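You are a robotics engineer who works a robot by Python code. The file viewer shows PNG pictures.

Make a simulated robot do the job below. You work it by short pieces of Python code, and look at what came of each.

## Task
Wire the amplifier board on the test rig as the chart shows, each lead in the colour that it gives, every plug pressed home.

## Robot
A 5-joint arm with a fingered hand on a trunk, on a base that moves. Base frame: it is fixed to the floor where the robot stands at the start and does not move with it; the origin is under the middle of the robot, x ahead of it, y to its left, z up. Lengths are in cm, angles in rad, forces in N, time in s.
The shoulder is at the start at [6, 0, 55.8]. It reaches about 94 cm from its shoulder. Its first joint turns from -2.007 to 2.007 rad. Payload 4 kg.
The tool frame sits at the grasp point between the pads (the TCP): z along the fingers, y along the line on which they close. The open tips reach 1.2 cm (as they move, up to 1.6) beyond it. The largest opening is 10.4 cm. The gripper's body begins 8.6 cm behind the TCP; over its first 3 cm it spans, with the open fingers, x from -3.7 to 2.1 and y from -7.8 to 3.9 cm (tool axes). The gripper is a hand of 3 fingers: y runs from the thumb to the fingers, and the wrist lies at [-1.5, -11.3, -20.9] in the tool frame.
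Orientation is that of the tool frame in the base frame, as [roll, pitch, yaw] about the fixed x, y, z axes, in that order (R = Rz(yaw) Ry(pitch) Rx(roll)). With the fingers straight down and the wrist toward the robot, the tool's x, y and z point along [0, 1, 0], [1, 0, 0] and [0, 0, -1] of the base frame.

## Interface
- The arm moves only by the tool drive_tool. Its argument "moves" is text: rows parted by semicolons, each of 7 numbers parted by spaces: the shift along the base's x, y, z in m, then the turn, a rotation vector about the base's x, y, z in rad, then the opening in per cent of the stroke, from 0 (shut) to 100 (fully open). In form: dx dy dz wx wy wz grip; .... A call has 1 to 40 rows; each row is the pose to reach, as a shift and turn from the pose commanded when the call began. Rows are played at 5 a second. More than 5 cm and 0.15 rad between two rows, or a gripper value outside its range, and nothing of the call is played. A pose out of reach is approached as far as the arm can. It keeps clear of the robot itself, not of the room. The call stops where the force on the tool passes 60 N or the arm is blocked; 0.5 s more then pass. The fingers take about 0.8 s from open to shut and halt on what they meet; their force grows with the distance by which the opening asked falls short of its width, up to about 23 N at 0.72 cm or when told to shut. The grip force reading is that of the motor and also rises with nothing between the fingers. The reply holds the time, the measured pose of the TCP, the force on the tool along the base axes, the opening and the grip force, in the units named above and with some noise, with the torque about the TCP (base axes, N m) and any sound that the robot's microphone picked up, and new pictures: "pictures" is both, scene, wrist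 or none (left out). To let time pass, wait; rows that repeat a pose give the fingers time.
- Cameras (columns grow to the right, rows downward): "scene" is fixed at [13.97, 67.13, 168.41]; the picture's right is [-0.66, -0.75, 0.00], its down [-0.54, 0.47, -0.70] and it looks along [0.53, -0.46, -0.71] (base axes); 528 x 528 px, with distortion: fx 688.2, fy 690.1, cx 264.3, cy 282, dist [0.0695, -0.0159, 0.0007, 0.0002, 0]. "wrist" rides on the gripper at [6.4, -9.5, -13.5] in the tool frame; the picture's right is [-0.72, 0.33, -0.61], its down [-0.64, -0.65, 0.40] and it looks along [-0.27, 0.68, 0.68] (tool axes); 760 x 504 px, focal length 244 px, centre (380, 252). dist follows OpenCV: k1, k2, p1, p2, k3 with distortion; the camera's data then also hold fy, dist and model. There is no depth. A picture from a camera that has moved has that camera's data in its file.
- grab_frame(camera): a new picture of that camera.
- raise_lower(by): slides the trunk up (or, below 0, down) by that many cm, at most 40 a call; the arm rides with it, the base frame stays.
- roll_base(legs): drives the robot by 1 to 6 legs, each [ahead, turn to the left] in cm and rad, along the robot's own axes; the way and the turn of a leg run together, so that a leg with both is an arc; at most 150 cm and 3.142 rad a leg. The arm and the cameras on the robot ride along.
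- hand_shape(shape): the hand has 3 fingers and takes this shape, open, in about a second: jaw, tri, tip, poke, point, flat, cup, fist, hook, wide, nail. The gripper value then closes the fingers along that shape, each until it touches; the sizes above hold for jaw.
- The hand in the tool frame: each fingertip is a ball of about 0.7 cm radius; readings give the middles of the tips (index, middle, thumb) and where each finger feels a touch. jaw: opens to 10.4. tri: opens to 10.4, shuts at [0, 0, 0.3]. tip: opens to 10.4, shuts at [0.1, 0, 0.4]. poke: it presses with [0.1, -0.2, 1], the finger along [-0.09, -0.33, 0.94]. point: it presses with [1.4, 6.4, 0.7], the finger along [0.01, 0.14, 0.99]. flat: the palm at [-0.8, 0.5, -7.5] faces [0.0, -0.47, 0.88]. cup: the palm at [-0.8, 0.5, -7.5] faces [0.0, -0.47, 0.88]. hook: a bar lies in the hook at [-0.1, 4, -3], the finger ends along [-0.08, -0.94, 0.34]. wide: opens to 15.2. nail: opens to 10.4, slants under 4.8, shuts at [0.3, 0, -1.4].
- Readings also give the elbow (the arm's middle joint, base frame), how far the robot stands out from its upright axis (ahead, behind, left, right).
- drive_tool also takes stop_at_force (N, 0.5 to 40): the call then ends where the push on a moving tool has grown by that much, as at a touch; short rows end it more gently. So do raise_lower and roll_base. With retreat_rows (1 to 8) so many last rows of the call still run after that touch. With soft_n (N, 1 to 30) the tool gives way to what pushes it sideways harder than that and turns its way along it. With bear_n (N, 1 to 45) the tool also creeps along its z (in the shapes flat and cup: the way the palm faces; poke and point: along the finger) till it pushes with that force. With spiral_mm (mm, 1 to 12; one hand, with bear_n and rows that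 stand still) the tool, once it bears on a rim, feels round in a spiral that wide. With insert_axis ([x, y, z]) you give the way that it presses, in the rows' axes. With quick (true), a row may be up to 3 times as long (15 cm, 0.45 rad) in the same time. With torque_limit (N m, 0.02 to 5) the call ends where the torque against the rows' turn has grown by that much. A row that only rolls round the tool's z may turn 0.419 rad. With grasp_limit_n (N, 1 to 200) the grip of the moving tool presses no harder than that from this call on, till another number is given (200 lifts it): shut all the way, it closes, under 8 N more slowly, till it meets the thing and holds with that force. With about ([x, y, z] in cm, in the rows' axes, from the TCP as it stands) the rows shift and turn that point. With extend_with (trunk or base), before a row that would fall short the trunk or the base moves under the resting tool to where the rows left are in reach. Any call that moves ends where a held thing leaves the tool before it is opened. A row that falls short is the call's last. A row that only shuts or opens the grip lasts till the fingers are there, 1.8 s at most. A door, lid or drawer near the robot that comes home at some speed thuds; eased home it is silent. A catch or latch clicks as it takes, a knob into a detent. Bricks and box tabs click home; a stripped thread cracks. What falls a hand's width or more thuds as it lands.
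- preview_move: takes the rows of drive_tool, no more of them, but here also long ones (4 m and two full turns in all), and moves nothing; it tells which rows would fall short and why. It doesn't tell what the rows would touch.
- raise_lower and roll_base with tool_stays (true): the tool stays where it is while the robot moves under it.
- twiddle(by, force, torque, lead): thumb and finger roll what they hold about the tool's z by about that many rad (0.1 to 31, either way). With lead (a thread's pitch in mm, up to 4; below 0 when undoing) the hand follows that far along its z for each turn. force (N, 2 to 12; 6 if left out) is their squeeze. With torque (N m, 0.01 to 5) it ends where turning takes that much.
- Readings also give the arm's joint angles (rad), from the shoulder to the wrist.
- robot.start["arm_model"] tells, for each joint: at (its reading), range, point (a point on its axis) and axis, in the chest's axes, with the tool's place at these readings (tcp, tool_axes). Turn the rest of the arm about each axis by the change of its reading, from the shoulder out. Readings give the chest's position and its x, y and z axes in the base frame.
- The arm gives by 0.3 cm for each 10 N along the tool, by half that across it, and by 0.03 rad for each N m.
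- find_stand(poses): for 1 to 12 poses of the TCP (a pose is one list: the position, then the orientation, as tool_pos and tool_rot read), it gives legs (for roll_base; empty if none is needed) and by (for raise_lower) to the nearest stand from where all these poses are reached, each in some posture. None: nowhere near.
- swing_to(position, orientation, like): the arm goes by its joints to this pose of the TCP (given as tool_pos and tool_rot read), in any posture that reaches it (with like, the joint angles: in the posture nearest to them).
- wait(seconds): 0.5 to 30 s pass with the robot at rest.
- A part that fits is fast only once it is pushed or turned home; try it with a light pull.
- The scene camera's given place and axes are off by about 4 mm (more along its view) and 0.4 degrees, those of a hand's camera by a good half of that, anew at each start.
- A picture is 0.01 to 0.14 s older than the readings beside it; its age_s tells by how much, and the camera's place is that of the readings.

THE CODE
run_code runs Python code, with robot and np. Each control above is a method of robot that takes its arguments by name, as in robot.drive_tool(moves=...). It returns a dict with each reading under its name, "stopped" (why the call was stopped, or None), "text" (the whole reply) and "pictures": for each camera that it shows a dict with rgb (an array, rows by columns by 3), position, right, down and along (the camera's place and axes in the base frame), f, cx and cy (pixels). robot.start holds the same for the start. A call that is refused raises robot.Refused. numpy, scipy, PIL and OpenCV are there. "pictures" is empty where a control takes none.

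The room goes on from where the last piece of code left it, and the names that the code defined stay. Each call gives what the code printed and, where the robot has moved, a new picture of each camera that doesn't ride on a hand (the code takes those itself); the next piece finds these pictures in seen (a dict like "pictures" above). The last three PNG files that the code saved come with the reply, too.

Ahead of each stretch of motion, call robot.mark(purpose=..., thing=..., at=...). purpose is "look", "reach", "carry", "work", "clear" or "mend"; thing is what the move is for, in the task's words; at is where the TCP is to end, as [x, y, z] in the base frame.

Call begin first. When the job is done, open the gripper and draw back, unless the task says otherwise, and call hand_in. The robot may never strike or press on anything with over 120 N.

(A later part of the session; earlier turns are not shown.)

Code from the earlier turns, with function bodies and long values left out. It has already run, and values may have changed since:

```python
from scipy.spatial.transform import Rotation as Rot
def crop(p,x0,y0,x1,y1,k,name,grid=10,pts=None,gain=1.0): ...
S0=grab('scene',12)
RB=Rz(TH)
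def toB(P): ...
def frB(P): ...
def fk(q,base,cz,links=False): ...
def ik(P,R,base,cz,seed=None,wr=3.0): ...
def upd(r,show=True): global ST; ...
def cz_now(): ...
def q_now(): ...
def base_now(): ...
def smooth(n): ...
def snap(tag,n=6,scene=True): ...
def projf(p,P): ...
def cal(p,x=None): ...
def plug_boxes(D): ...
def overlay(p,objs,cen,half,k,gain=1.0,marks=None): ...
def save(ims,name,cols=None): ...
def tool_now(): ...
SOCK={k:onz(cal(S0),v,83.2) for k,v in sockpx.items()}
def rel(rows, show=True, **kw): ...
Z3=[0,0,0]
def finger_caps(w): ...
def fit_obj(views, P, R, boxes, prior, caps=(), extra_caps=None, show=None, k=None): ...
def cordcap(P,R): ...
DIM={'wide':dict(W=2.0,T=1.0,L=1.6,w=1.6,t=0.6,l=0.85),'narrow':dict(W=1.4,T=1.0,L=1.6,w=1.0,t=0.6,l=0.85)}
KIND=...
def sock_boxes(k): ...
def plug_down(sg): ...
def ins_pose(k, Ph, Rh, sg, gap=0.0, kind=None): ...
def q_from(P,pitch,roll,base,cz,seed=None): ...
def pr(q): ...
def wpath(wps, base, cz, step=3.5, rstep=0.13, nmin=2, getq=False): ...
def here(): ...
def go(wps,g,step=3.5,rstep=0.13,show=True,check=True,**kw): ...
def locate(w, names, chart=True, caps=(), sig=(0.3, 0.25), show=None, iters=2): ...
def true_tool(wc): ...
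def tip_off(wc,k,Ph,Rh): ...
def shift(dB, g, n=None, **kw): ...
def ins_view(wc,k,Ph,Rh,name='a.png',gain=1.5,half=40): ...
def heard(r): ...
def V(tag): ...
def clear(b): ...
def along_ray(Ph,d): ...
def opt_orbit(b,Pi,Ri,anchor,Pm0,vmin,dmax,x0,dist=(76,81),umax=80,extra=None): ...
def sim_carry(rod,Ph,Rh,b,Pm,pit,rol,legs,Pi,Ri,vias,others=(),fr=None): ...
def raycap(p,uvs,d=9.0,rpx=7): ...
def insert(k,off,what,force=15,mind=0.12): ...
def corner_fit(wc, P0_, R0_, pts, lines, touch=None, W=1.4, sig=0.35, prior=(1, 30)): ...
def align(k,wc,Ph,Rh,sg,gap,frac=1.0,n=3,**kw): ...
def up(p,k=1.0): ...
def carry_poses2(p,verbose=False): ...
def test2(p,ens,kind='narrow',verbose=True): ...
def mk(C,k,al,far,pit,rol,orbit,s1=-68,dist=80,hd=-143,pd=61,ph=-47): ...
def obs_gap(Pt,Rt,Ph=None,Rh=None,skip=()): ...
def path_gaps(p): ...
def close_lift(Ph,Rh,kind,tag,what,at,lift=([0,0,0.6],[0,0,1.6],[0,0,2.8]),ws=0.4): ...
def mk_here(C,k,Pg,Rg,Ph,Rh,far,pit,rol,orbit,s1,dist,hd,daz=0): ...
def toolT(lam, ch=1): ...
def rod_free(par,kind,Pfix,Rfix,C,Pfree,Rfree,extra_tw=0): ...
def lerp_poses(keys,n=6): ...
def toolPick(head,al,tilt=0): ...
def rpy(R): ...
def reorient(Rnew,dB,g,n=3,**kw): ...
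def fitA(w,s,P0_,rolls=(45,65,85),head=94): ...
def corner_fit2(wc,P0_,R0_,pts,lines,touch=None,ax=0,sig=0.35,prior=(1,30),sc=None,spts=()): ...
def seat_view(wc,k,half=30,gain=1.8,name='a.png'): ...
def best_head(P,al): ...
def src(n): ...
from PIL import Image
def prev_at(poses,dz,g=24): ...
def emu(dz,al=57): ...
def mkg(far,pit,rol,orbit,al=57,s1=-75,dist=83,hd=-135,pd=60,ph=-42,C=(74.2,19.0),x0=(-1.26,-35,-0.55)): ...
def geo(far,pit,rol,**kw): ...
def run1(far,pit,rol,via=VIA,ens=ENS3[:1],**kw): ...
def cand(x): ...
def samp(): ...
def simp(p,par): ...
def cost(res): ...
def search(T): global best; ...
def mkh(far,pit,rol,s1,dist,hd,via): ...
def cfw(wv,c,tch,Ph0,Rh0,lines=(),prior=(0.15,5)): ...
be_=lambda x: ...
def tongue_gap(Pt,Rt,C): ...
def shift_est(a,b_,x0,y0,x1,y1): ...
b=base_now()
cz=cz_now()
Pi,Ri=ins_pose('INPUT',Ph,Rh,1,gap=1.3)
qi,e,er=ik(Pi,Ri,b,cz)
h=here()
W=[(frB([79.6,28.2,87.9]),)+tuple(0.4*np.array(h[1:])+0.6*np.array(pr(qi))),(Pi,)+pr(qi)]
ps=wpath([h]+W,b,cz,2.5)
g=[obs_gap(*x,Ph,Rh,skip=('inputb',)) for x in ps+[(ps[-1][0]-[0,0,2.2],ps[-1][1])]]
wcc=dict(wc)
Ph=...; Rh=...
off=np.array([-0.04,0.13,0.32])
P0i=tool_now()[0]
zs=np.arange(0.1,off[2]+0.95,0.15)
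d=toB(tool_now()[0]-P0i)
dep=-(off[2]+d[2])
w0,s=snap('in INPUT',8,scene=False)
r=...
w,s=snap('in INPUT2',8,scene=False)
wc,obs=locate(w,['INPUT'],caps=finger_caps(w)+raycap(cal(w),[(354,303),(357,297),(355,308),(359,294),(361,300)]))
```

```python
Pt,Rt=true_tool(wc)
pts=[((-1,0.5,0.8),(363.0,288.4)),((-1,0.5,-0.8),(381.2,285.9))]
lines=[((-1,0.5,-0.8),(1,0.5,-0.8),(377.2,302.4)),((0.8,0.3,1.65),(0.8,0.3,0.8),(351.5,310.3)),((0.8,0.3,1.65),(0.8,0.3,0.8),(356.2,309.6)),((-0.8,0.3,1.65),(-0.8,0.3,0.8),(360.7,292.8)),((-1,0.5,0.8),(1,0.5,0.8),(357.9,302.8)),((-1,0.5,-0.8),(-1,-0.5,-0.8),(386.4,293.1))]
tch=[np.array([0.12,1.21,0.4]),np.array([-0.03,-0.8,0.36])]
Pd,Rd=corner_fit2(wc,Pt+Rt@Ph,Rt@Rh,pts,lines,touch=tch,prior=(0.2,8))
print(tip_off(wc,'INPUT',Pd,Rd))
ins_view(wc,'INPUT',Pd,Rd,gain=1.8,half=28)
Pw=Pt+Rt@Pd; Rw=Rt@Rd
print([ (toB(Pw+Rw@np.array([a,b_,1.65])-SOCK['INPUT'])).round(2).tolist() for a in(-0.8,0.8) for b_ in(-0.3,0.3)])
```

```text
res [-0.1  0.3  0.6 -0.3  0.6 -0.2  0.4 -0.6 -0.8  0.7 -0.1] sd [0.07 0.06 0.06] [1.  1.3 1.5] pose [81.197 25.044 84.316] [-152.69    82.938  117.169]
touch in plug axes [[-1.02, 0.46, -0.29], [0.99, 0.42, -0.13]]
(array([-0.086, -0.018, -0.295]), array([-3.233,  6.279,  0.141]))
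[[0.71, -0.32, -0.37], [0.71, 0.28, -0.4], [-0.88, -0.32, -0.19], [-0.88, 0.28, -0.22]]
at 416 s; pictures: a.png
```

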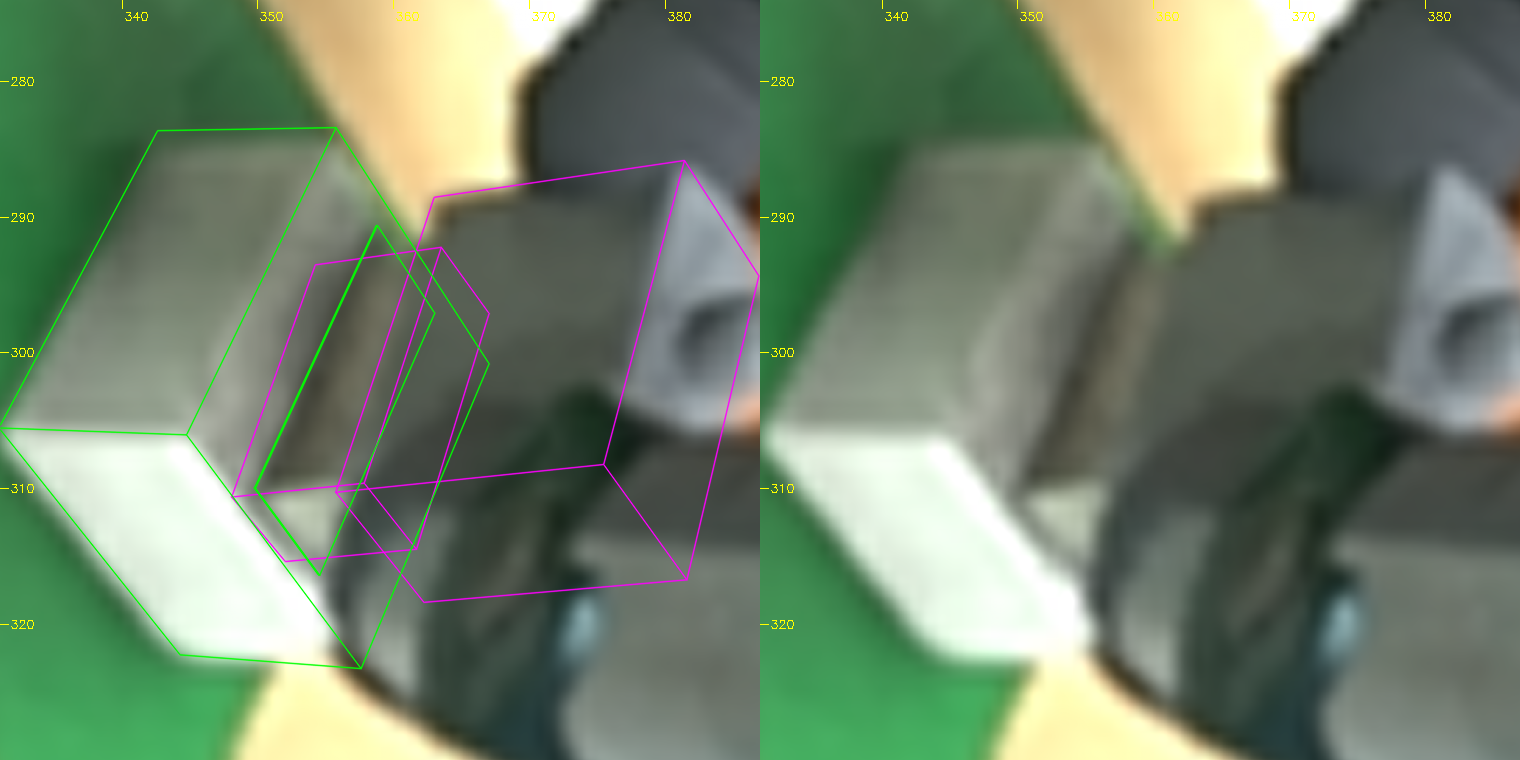

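```python
b=base_now(); cz=cz_now(); h=here()
Ql=np.array([0,0.44,-0.21]); Qt=Pd+Rd@Ql; Qnow=Pt+Rt@Qt
Qstar=SOCK['INPUT']+frB([0,0.40,1.65-0.3+0.21])
q1=q_from(h[0],h[1],h[2],b,cz,q_now()); p1,R1_=fk(q1,b,cz); rows=[]
for t in smooth(4):
    dp=-np.radians(8.0)*t; dP=np.zeros(3)
    for it in range(2):
        q2=q_from(h[0]+dP,h[1]+dp,h[2],b,cz,q_now()); p2,R2_=fk(q2,b,cz); dR=R2_@R1_.T
        dP=(Qnow+(Qstar+frB([0.01,0,0])-Qnow)*t)-dR@Rt@Qt-Pt
    rows.append((dP,Rot.from_matrix(dR).as_rotvec(),0))
print(toB(Qnow-SOCK['INPUT']),toB(rows[-1][0]),np.degrees(toB(rows[-1][1])),q2.round(2),{k:round(v,1) for k,v in obs_gap(Pt+rows[-1][0]-[0,0,0.9],dR@Rt).items()})
r=rel(rows+[rows[-1]],show=False,bear_n=4,insert_axis=[0,0,-1])
d=toB(tool_now()[0]-P0i); print(d,toB(r['force']),heard(r),r['stopped'],r['width'],r['gripper_force'],ST.get('touch'),ST['fingertips'])
w,s=snap('straight INPUT',8,scene=False)
wc,obs=locate(w,['INPUT'],caps=finger_caps(w)+raycap(cal(w),[(354,303),(357,297),(355,308),(359,294),(361,300)])); print(tip_off(wc,'INPUT',Pd,Rd))
seat_view(wc,'INPUT',name='a.png')
```

```text
[0.114 0.527 1.526] [-0.144 -0.101 -0.003] [-4.3   -6.746 -0.134] [-1.53  1.14  1.5  -0.43 -0.69] {'printer': 7.5, 'label': 8.2, 'trafo': 3.4, 'spare': 7.1, 'caps': 9.4, 'sink': 14.5, 'inputb': -0.4}
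[-0.141 -0.084 -0.721] [0.548 1.428 3.2  ] [] None 1.37 23.1 [[0.19, 1.24, 0.4], None, [0.1, -0.74, 0.26]] [[0.25, 1.52, 0.46], [-0.78, -0.21, -5.93], [0.13, -1.25, 0.28]]
view shift (bench) [ 0.107 -0.132 -0.062] turn [ 0.049  0.02  -0.023] res {'s_INPUT': [-0.0, -0.0], 'c_RIG': [0.0, -0.0], 'c_yl': [-0.1, 0.0], 'c_inp': [0.1, 0.0]}
(array([ 0.001, -0.292, -0.206]), array([-7.586, -0.13 , -0.12 ]))
at 417 s; pictures: scene, a.png
```

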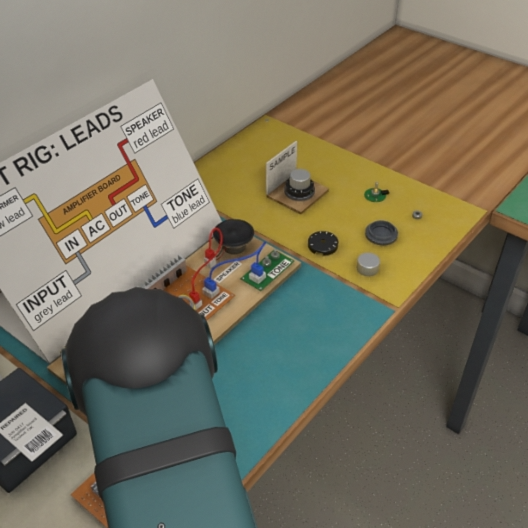

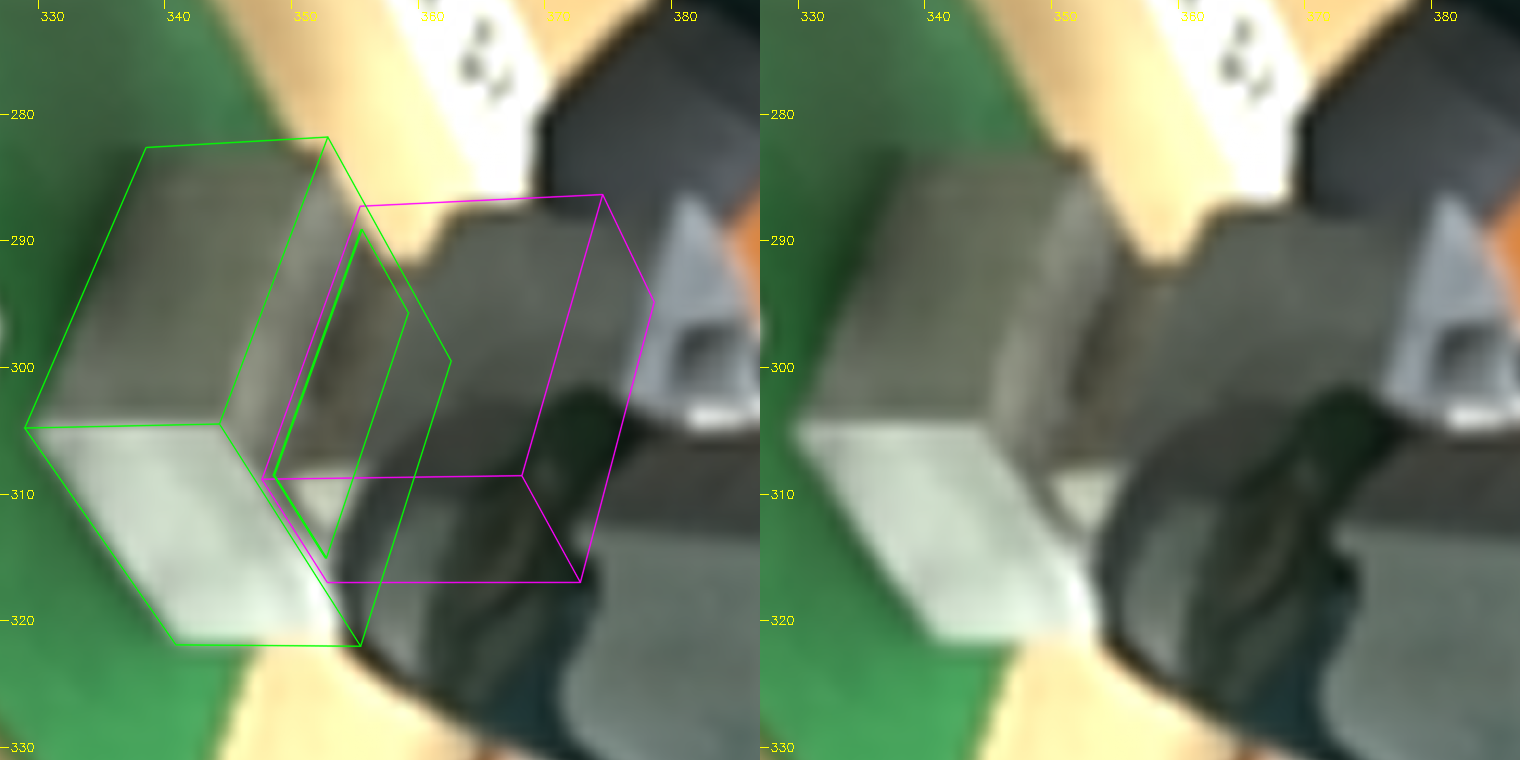

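```python
P1i=tool_now()[0]
ax=frB([-0.01,-0.02,-1.0]); ax/=np.linalg.norm(ax)
r=rel([(Z3,Z3,0)]*8,show=False,bear_n=20,insert_axis=[float(x) for x in ax]); hs=heard(r)
d=toB(tool_now()[0]-P1i); print(d,toB(r['force']),hs,r['stopped'],r['width'],r['gripper_force'],ST.get('touch'),ST['fingertips'])
w,s=snap('pressed INPUT',8,scene=False)
wc,obs=locate(w,['INPUT'],caps=finger_caps(w)+raycap(cal(w),[(360,303),(363,297),(360,308),(365,292),(368,300),(372,295)]))
seat_view(wc,'INPUT'); print(tip_off(wc,'INPUT',Pd,Rd))
```

```text
[ 0.004 -0.113 -0.842] [-0.61   3.554 15.9  ] ['heard: snap'] None 1.33 23.4 [[0.13, 1.29, 0.47], None, [-0.22, -0.69, 0.16]] [[0.21, 1.58, 0.41], [-0.78, -0.21, -5.93], [-0.3, -1.15, 0.18]]
view shift (bench) [ 0.187 -0.025 -0.19 ] turn [ 0.039  0.016 -0.076] res {'s_INPUT': [-0.1, -0.0], 'c_RIG': [0.0, -0.0], 'c_yl': [-0.1, 0.0], 'c_inp': [0.1, 0.0]}
(array([ 0.104, -0.307, -1.171]), array([-7.903, -0.605, -0.244]))
at 419 s; pictures: scene, a.png
```

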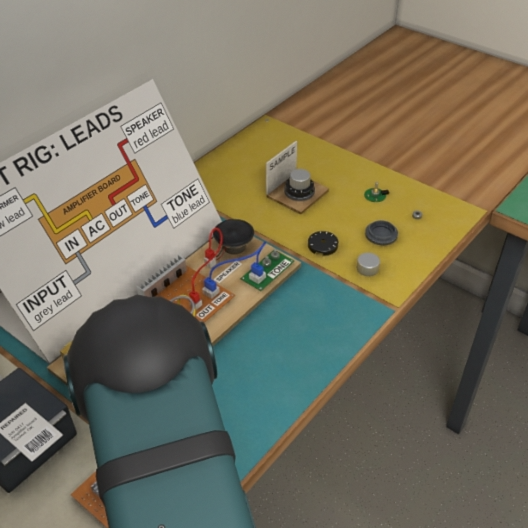

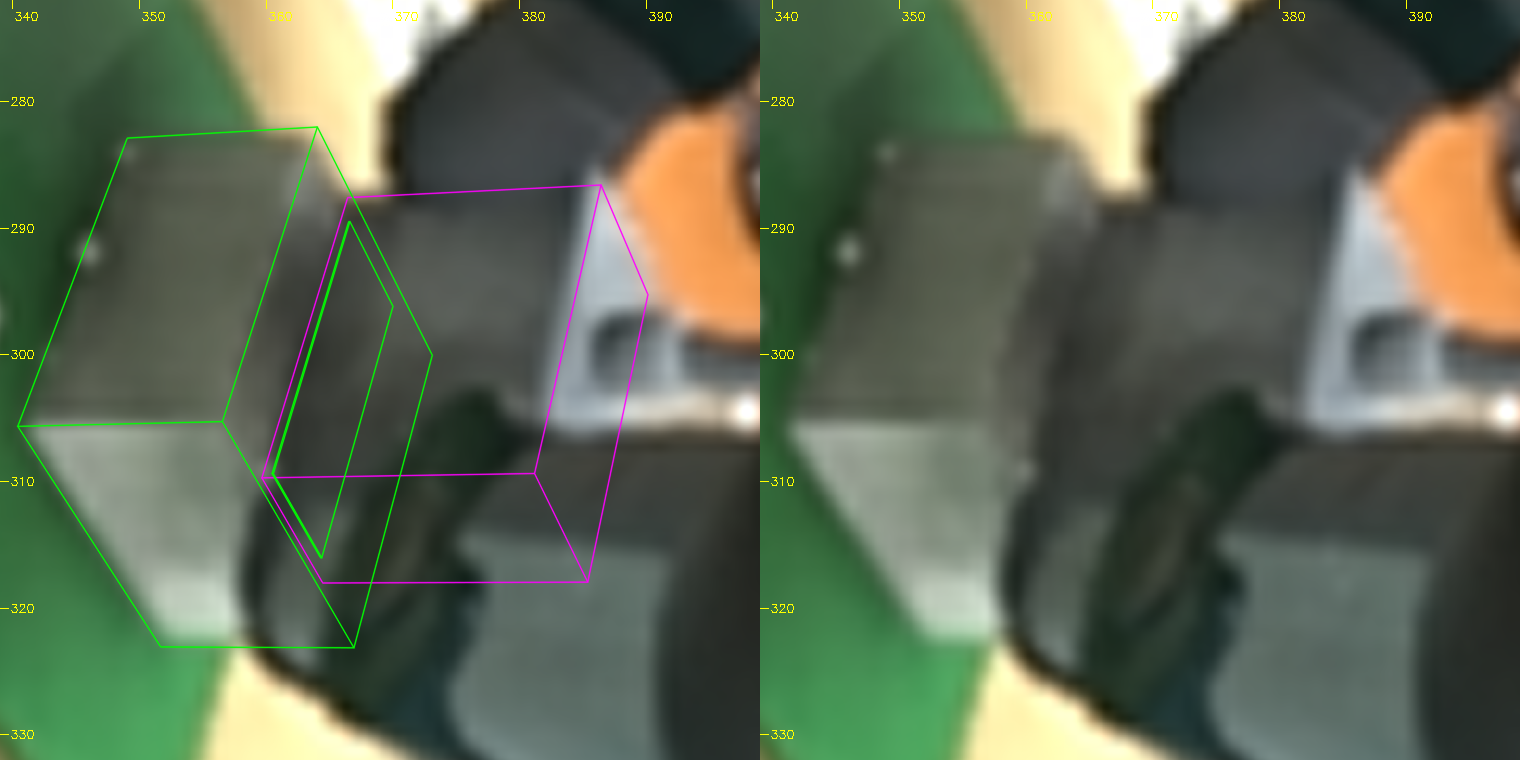

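```python
r=rel([(Z3,Z3,0)]*5,show=False,bear_n=2.5,insert_axis=[0,0,1])
d=toB(tool_now()[0]-P1i); print('pulled',d,toB(r['force']),heard(r),r['stopped'])
path=np.array([[0,0.4,0.7],[-0.2,1.3,1.9],[-0.8,2.7,3.4],[-1.8,4.0,4.8],[-2.8,4.8,5.8]])
Pn,Rn=tool_now(); print([round(min(obs_gap(Pn+frB(x),Rn,skip=('inputb',)).values()),1) for x in path])
robot.mark(purpose='clear',thing='grey plug in the INPUT socket',at=[float(x) for x in Pn+frB(path[-1])])
r=rel([(Z3,Z3,32)],show=False); print(ST['width'],ST['force'],ST.get('touch'))
r=shift(path,32,show=False,stop_at_force=4); print(r['stopped'],ST['force'],ST.get('touch'),heard(r),toB(tool_now()[0]))
w,s=snap('after INPUT',10)
wc,obs=locate(w,['INPUT'],caps=finger_caps(w)+raycap(cal(w),[tuple(projf(cal(w),SOCK['INPUT']+frB([a,0,z]))[0]) for a in(-0.7,0,0.7) for z in (0.4,1.1)]))
seat_view(wc,'INPUT',half=28,gain=1.6)
Image.fromarray(up(w,1.6)).save('b.png')
```

```text
pulled [-0.014 -0.118 -0.693] [-1.022 -0.637 -4.1  ] [] None
[4.0, 4.5, 5.5, 6.9, 7.6]
3.35 [0.3, -1.0, 0.0] None
None [-0.1, 0.0, 0.7] None [] [77.907 30.467 90.248]
view shift (bench) [ 0.103 -0.153 -0.053] turn [ 0.074 -0.009 -0.038] res {'s_INPUT': [0.0, -0.0], 'c_inp': [0.0, 0.1]}
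at 426 s; pictures: scene, a.png, b.png
```

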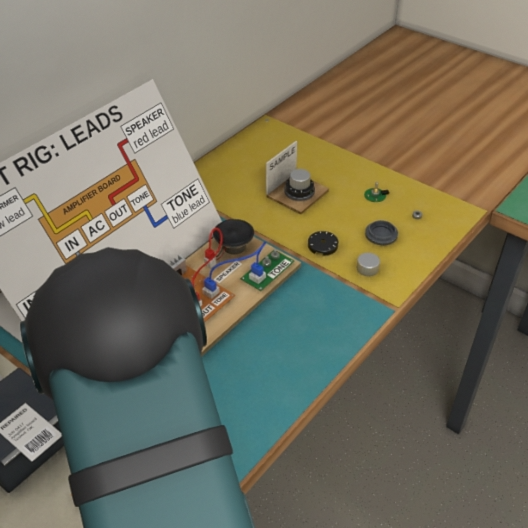

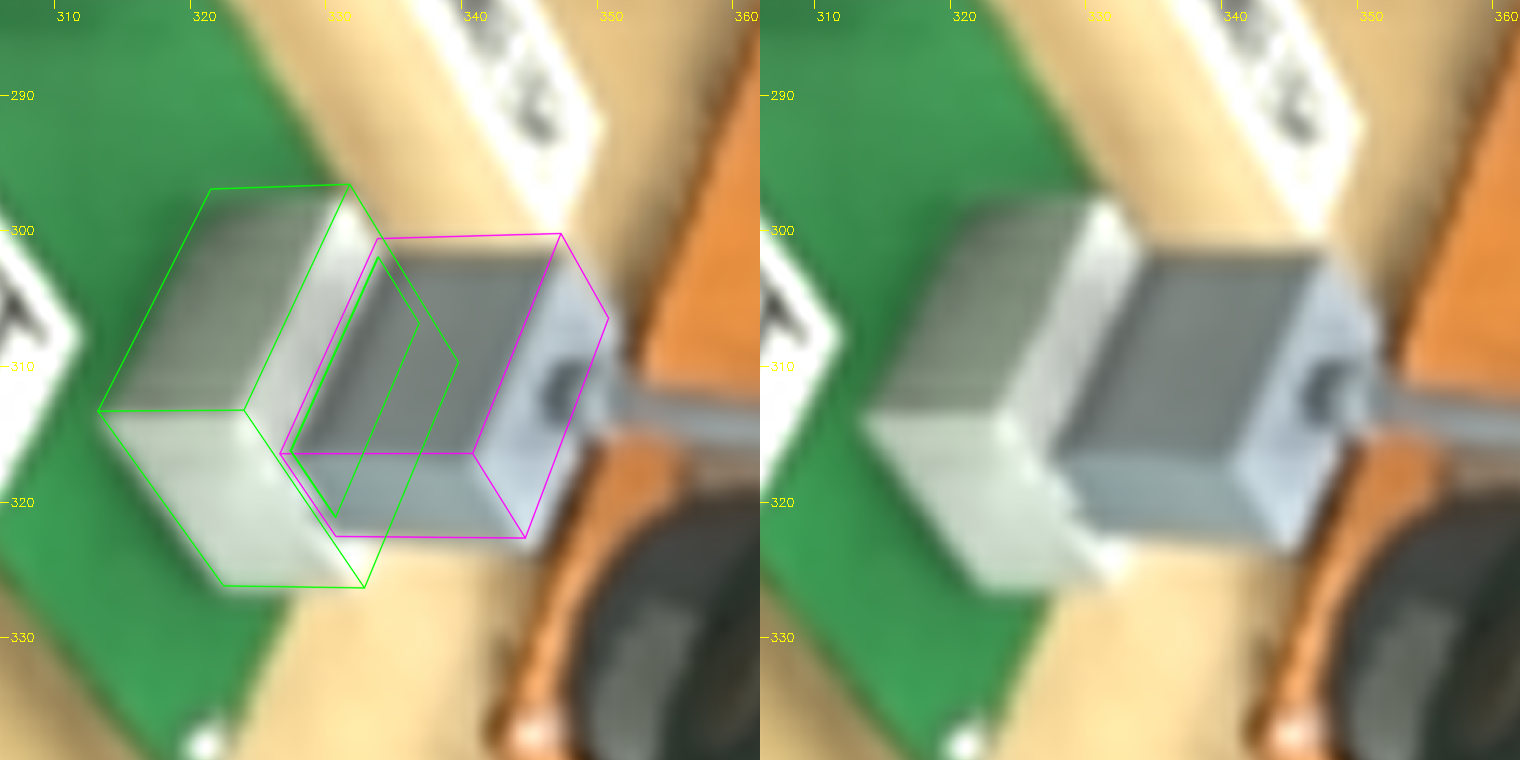

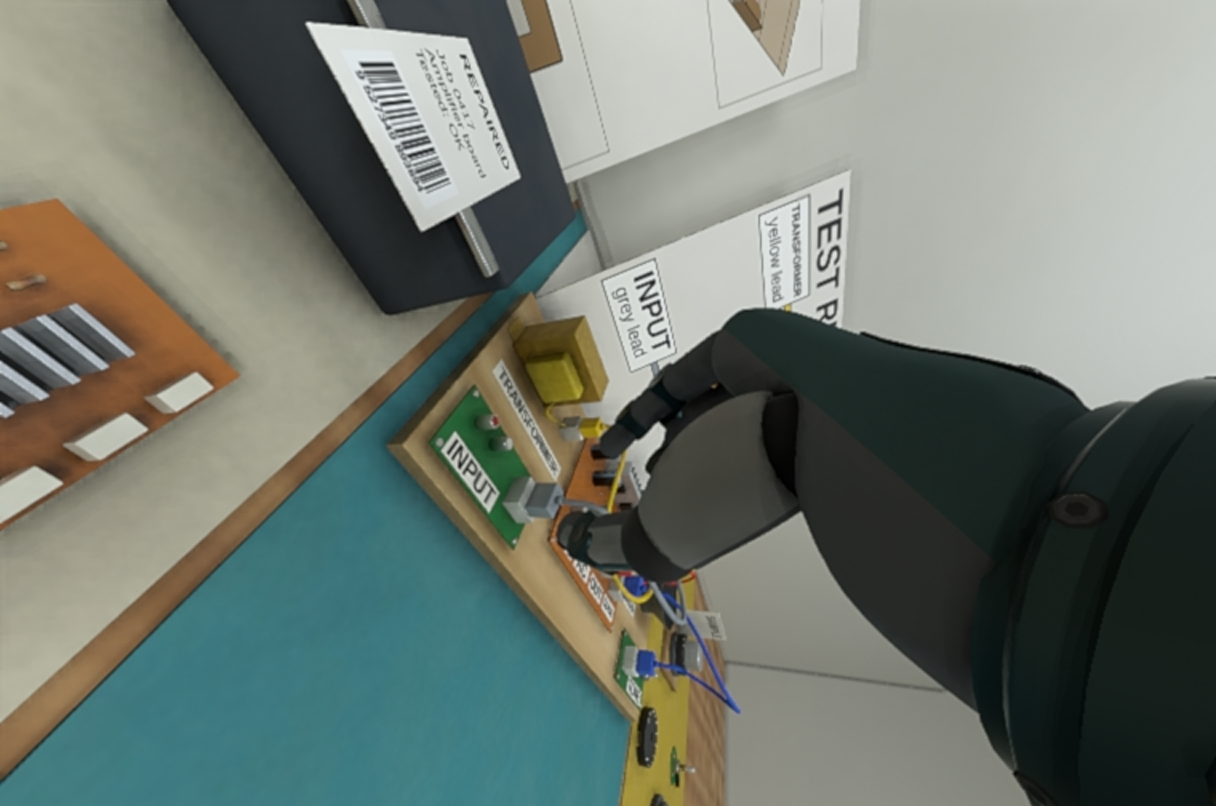

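```python
b=base_now(); cz=cz_now(); h=here()
W=[(frB([68,28.5,94.5]),h[1]+0.03,h[2]),(frB([47,15,98]),h[1]+0.1,h[2])]
ps=wpath([h]+W,b,cz); print(len(ps),[round(min(obs_gap(*x).values()),1) for x in ps[:8]])
robot.mark(purpose='clear',thing='wired test rig',at=[float(x) for x in W[-1][0]])
r=go(W,[32,50,100,100],show=False); print(ST['width'],ST['force'],heard(r))
w,s=snap('final',16)
crop(s,60,205,310,440,5,'a.png',grid=20,gain=1.25)
Image.fromarray(up(w,1.6)).save('b.png')
```

```text
12 [7.2, 8.7, 10.9, 13.4, 16.2, 17.9, 20.2, 22.9]
rows 12 stopped None off target (bench) [ 0.262 -0.021  0.004] [ 0.25   0.031 -0.077]
9.74 [0.2, -0.2, -0.7] []
at 432 s; pictures: scene, a.png, b.png
```

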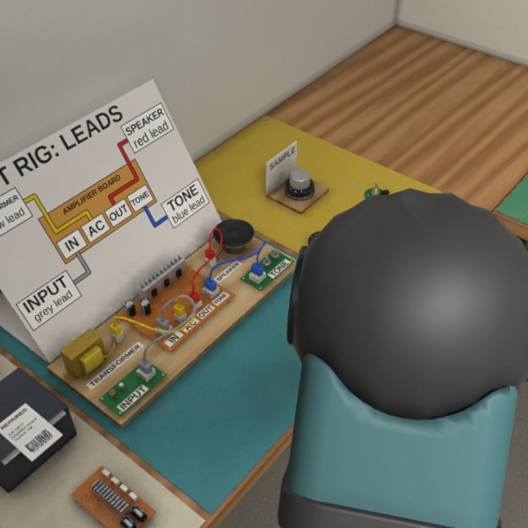

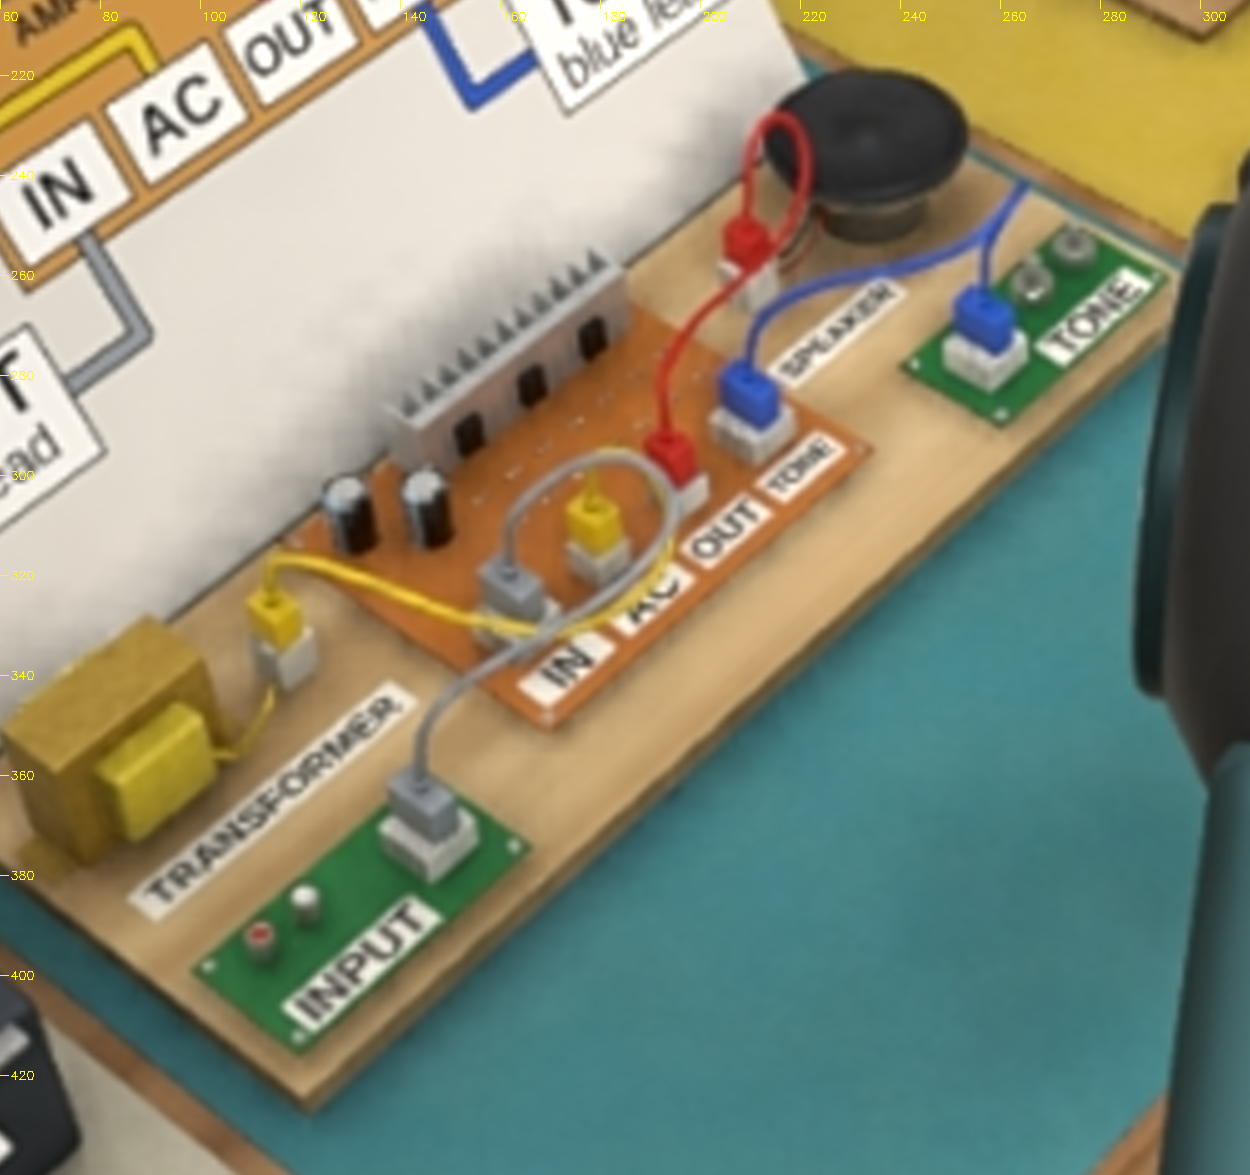

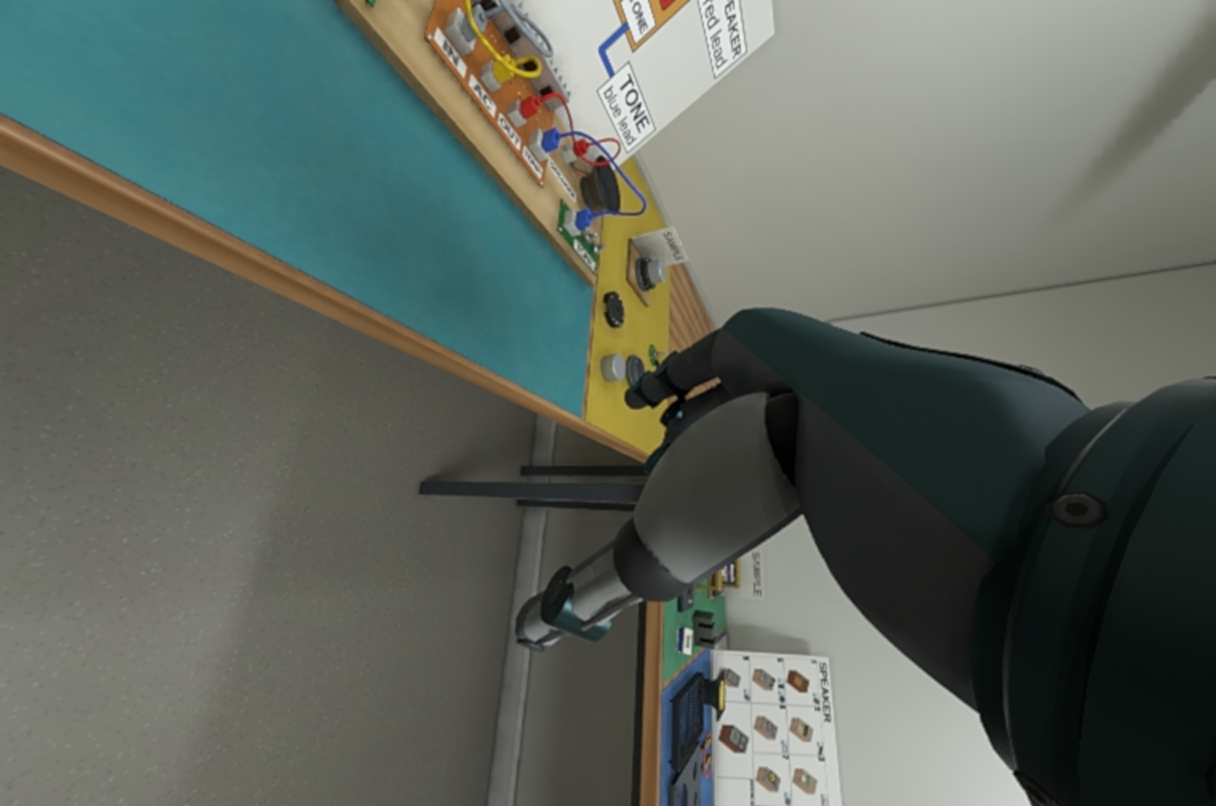

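```python
sc=cal(s); ims=[]
for k in ['INPUT','IN','TRANS','AC','OUT','SPK','TONE','TONE2']:
    Dk=DIM[KIND[k]]; C0=SOCK[k]+[0,0,Dk['L']/2]
    o=fit_obj([(sc,1)],C0,plug_down(1),plug_boxes(Dk)[:1],(.03,.03,.3,1,1,1),extra_caps=cordcap,k=300)
    print(k,'proud by',round(float((o[0]-C0)[2]),2),o[4])
    ims.append(overlay(sc,[(C0,plug_down(1),plug_boxes(Dk)[:1],(255,0,255))],SOCK[k]+[0,0,0.3],14,350/28,gain=1.25))
save(ims,'a.png',cols=4)
a=np.clip(S0['rgb'],0,255).astype(np.float32); b_=np.clip(s['rgb'],0,255).astype(np.float32); s2=np.clip(V('left gA')[1]['rgb'],0,255).astype(np.float32)
df=np.clip(np.abs(a-b_).max(2)*3,0,255).astype(np.uint8); df2=np.clip(np.abs(a-np.clip(V('after INPUT')[1]['rgb'],0,255)).max(2)*3,0,255).astype(np.uint8)
save([a.astype(np.uint8),np.dstack([df]*3),np.dstack([df2]*3)],'b.png')
```

```text
INPUT proud by 0.03 [16.7]
IN proud by 0.07 [16.2]
TRANS proud by 0.04 [9.7]
AC proud by 0.08 [12.0]
OUT proud by 0.33 [16.2]
SPK proud by 0.2 [14.3]
TONE proud by 0.12 [19.7]
TONE2 proud by 0.08 [22.9]
at 432 s; pictures: a.png, b.png
```

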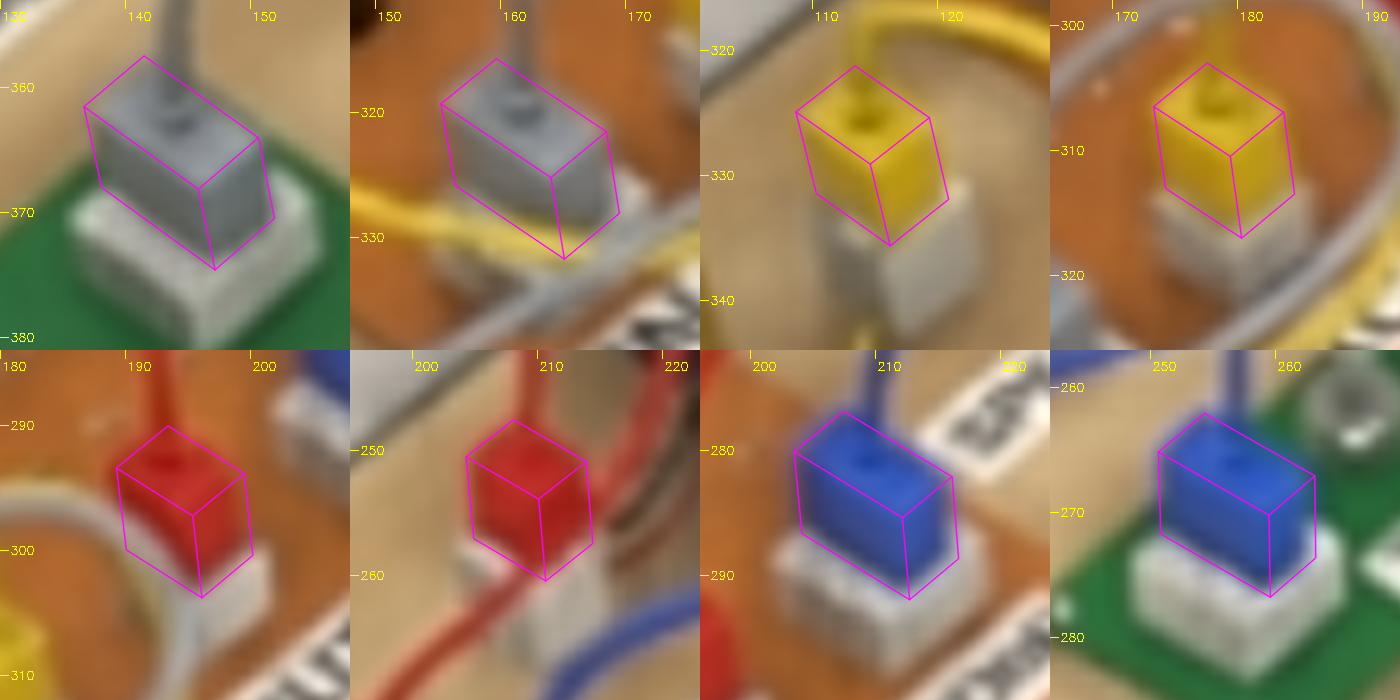

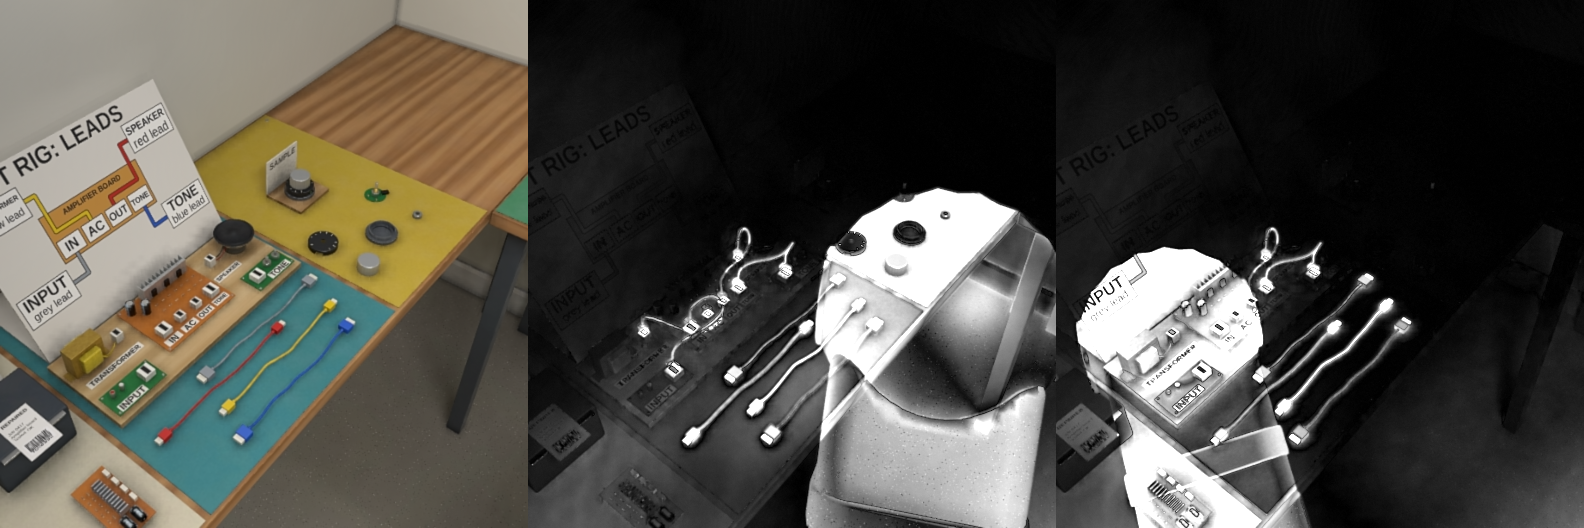

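```python
sa=V('left yB')[1]
for k,box in (('OUT',(191,287,201,298)),('SPK',(203,245,215,256)),('TONE',(202,275,217,292)),('TONE2',(249,260,264,277)),('AC',(172,301,185,318))):
    print(k,'moved since the earlier clear picture (px)',shift_est(sa,s,*box))
ims=[]
for tag,ks in (('swept yB',['AC','OUT','TONE']),('hover yB',['SPK'])):
    wv=cal(V(tag)[0])
    for k in ks:
        Dk=DIM[KIND[k]]; ob=[(SOCK[k]+[0,0,Dk['L']/2],plug_down(1),plug_boxes(Dk)[:1],(255,0,255)),(SOCK[k],RB,[x[:2] for x in sock_boxes(k)][:1],(0,255,0))]
        ims.append((overlay(wv,ob,SOCK[k]+[0,0,0.1],36,5,gain=1.3),overlay(wv,[],SOCK[k]+[0,0,0.1],36,5,gain=1.3)))
save([x[0] for x in ims]+[x[1] for x in ims],'a.png',cols=4)
wv=cal(w); ims=[]
for k in ('IN','AC','OUT','TONE','SPK','TONE2'):
    Dk=DIM[KIND[k]]; ob=[(SOCK[k]+[0,0,Dk['L']/2],plug_down(1),plug_boxes(Dk)[:1],(255,0,255)),(SOCK[k],RB,[x[:2] for x in sock_boxes(k)][:1],(0,255,0))]
    ims.append(overlay(wv,ob,SOCK[k]+[0,0,0.1],18,11,gain=1.4))
save(ims,'b.png',cols=3)
```

```text
OUT moved since the earlier clear picture (px) [-0.   -0.14]
SPK moved since the earlier clear picture (px) [0. 0.]
TONE moved since the earlier clear picture (px) [0.01 0.04]
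TONE2 moved since the earlier clear picture (px) [0.   0.07]
AC moved since the earlier clear picture (px) [0.02 0.01]
at 432 s; pictures: a.png, b.png
```

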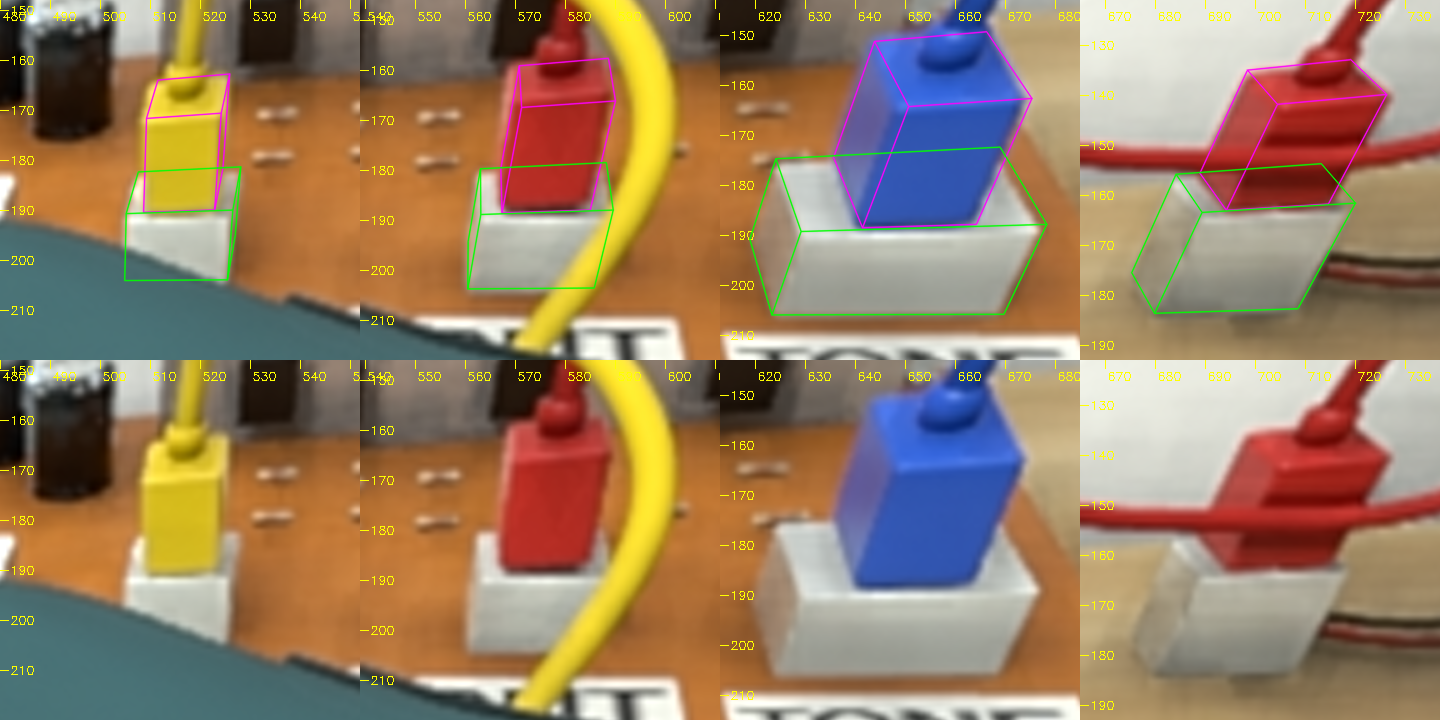

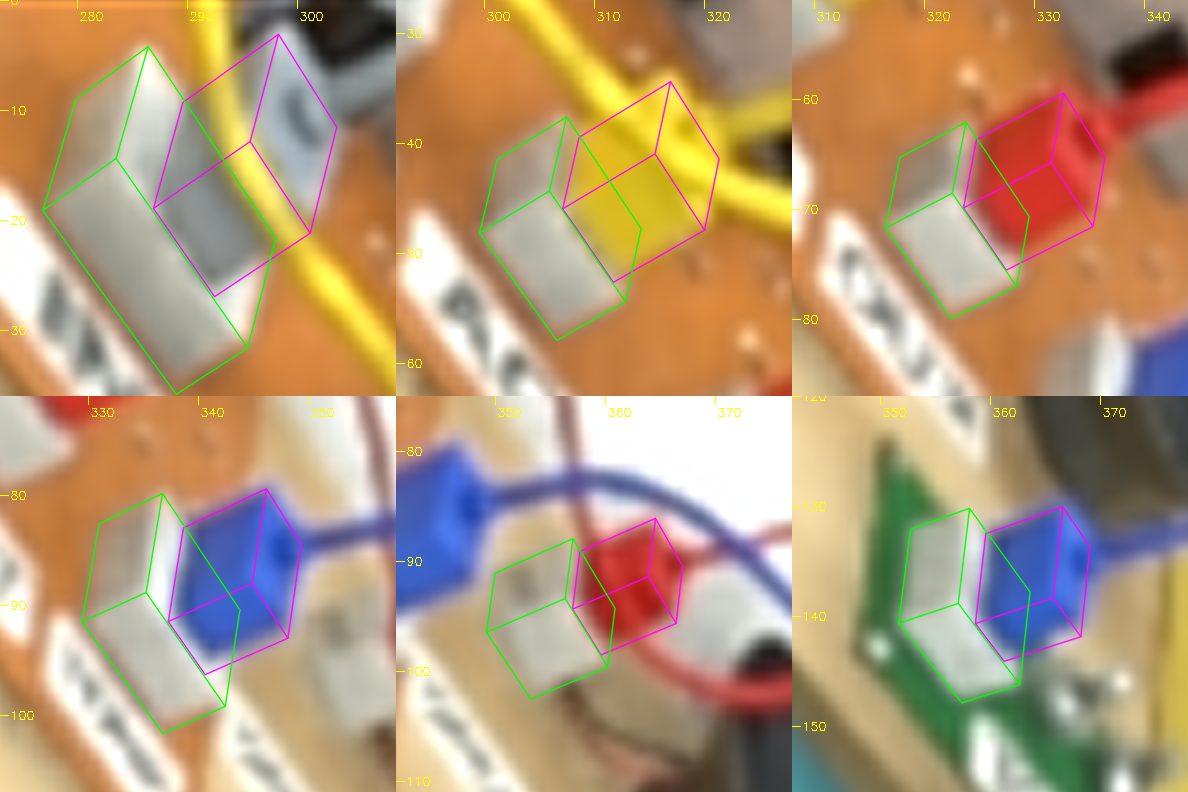

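Request:
hand_in()

```text
Handed in.
```

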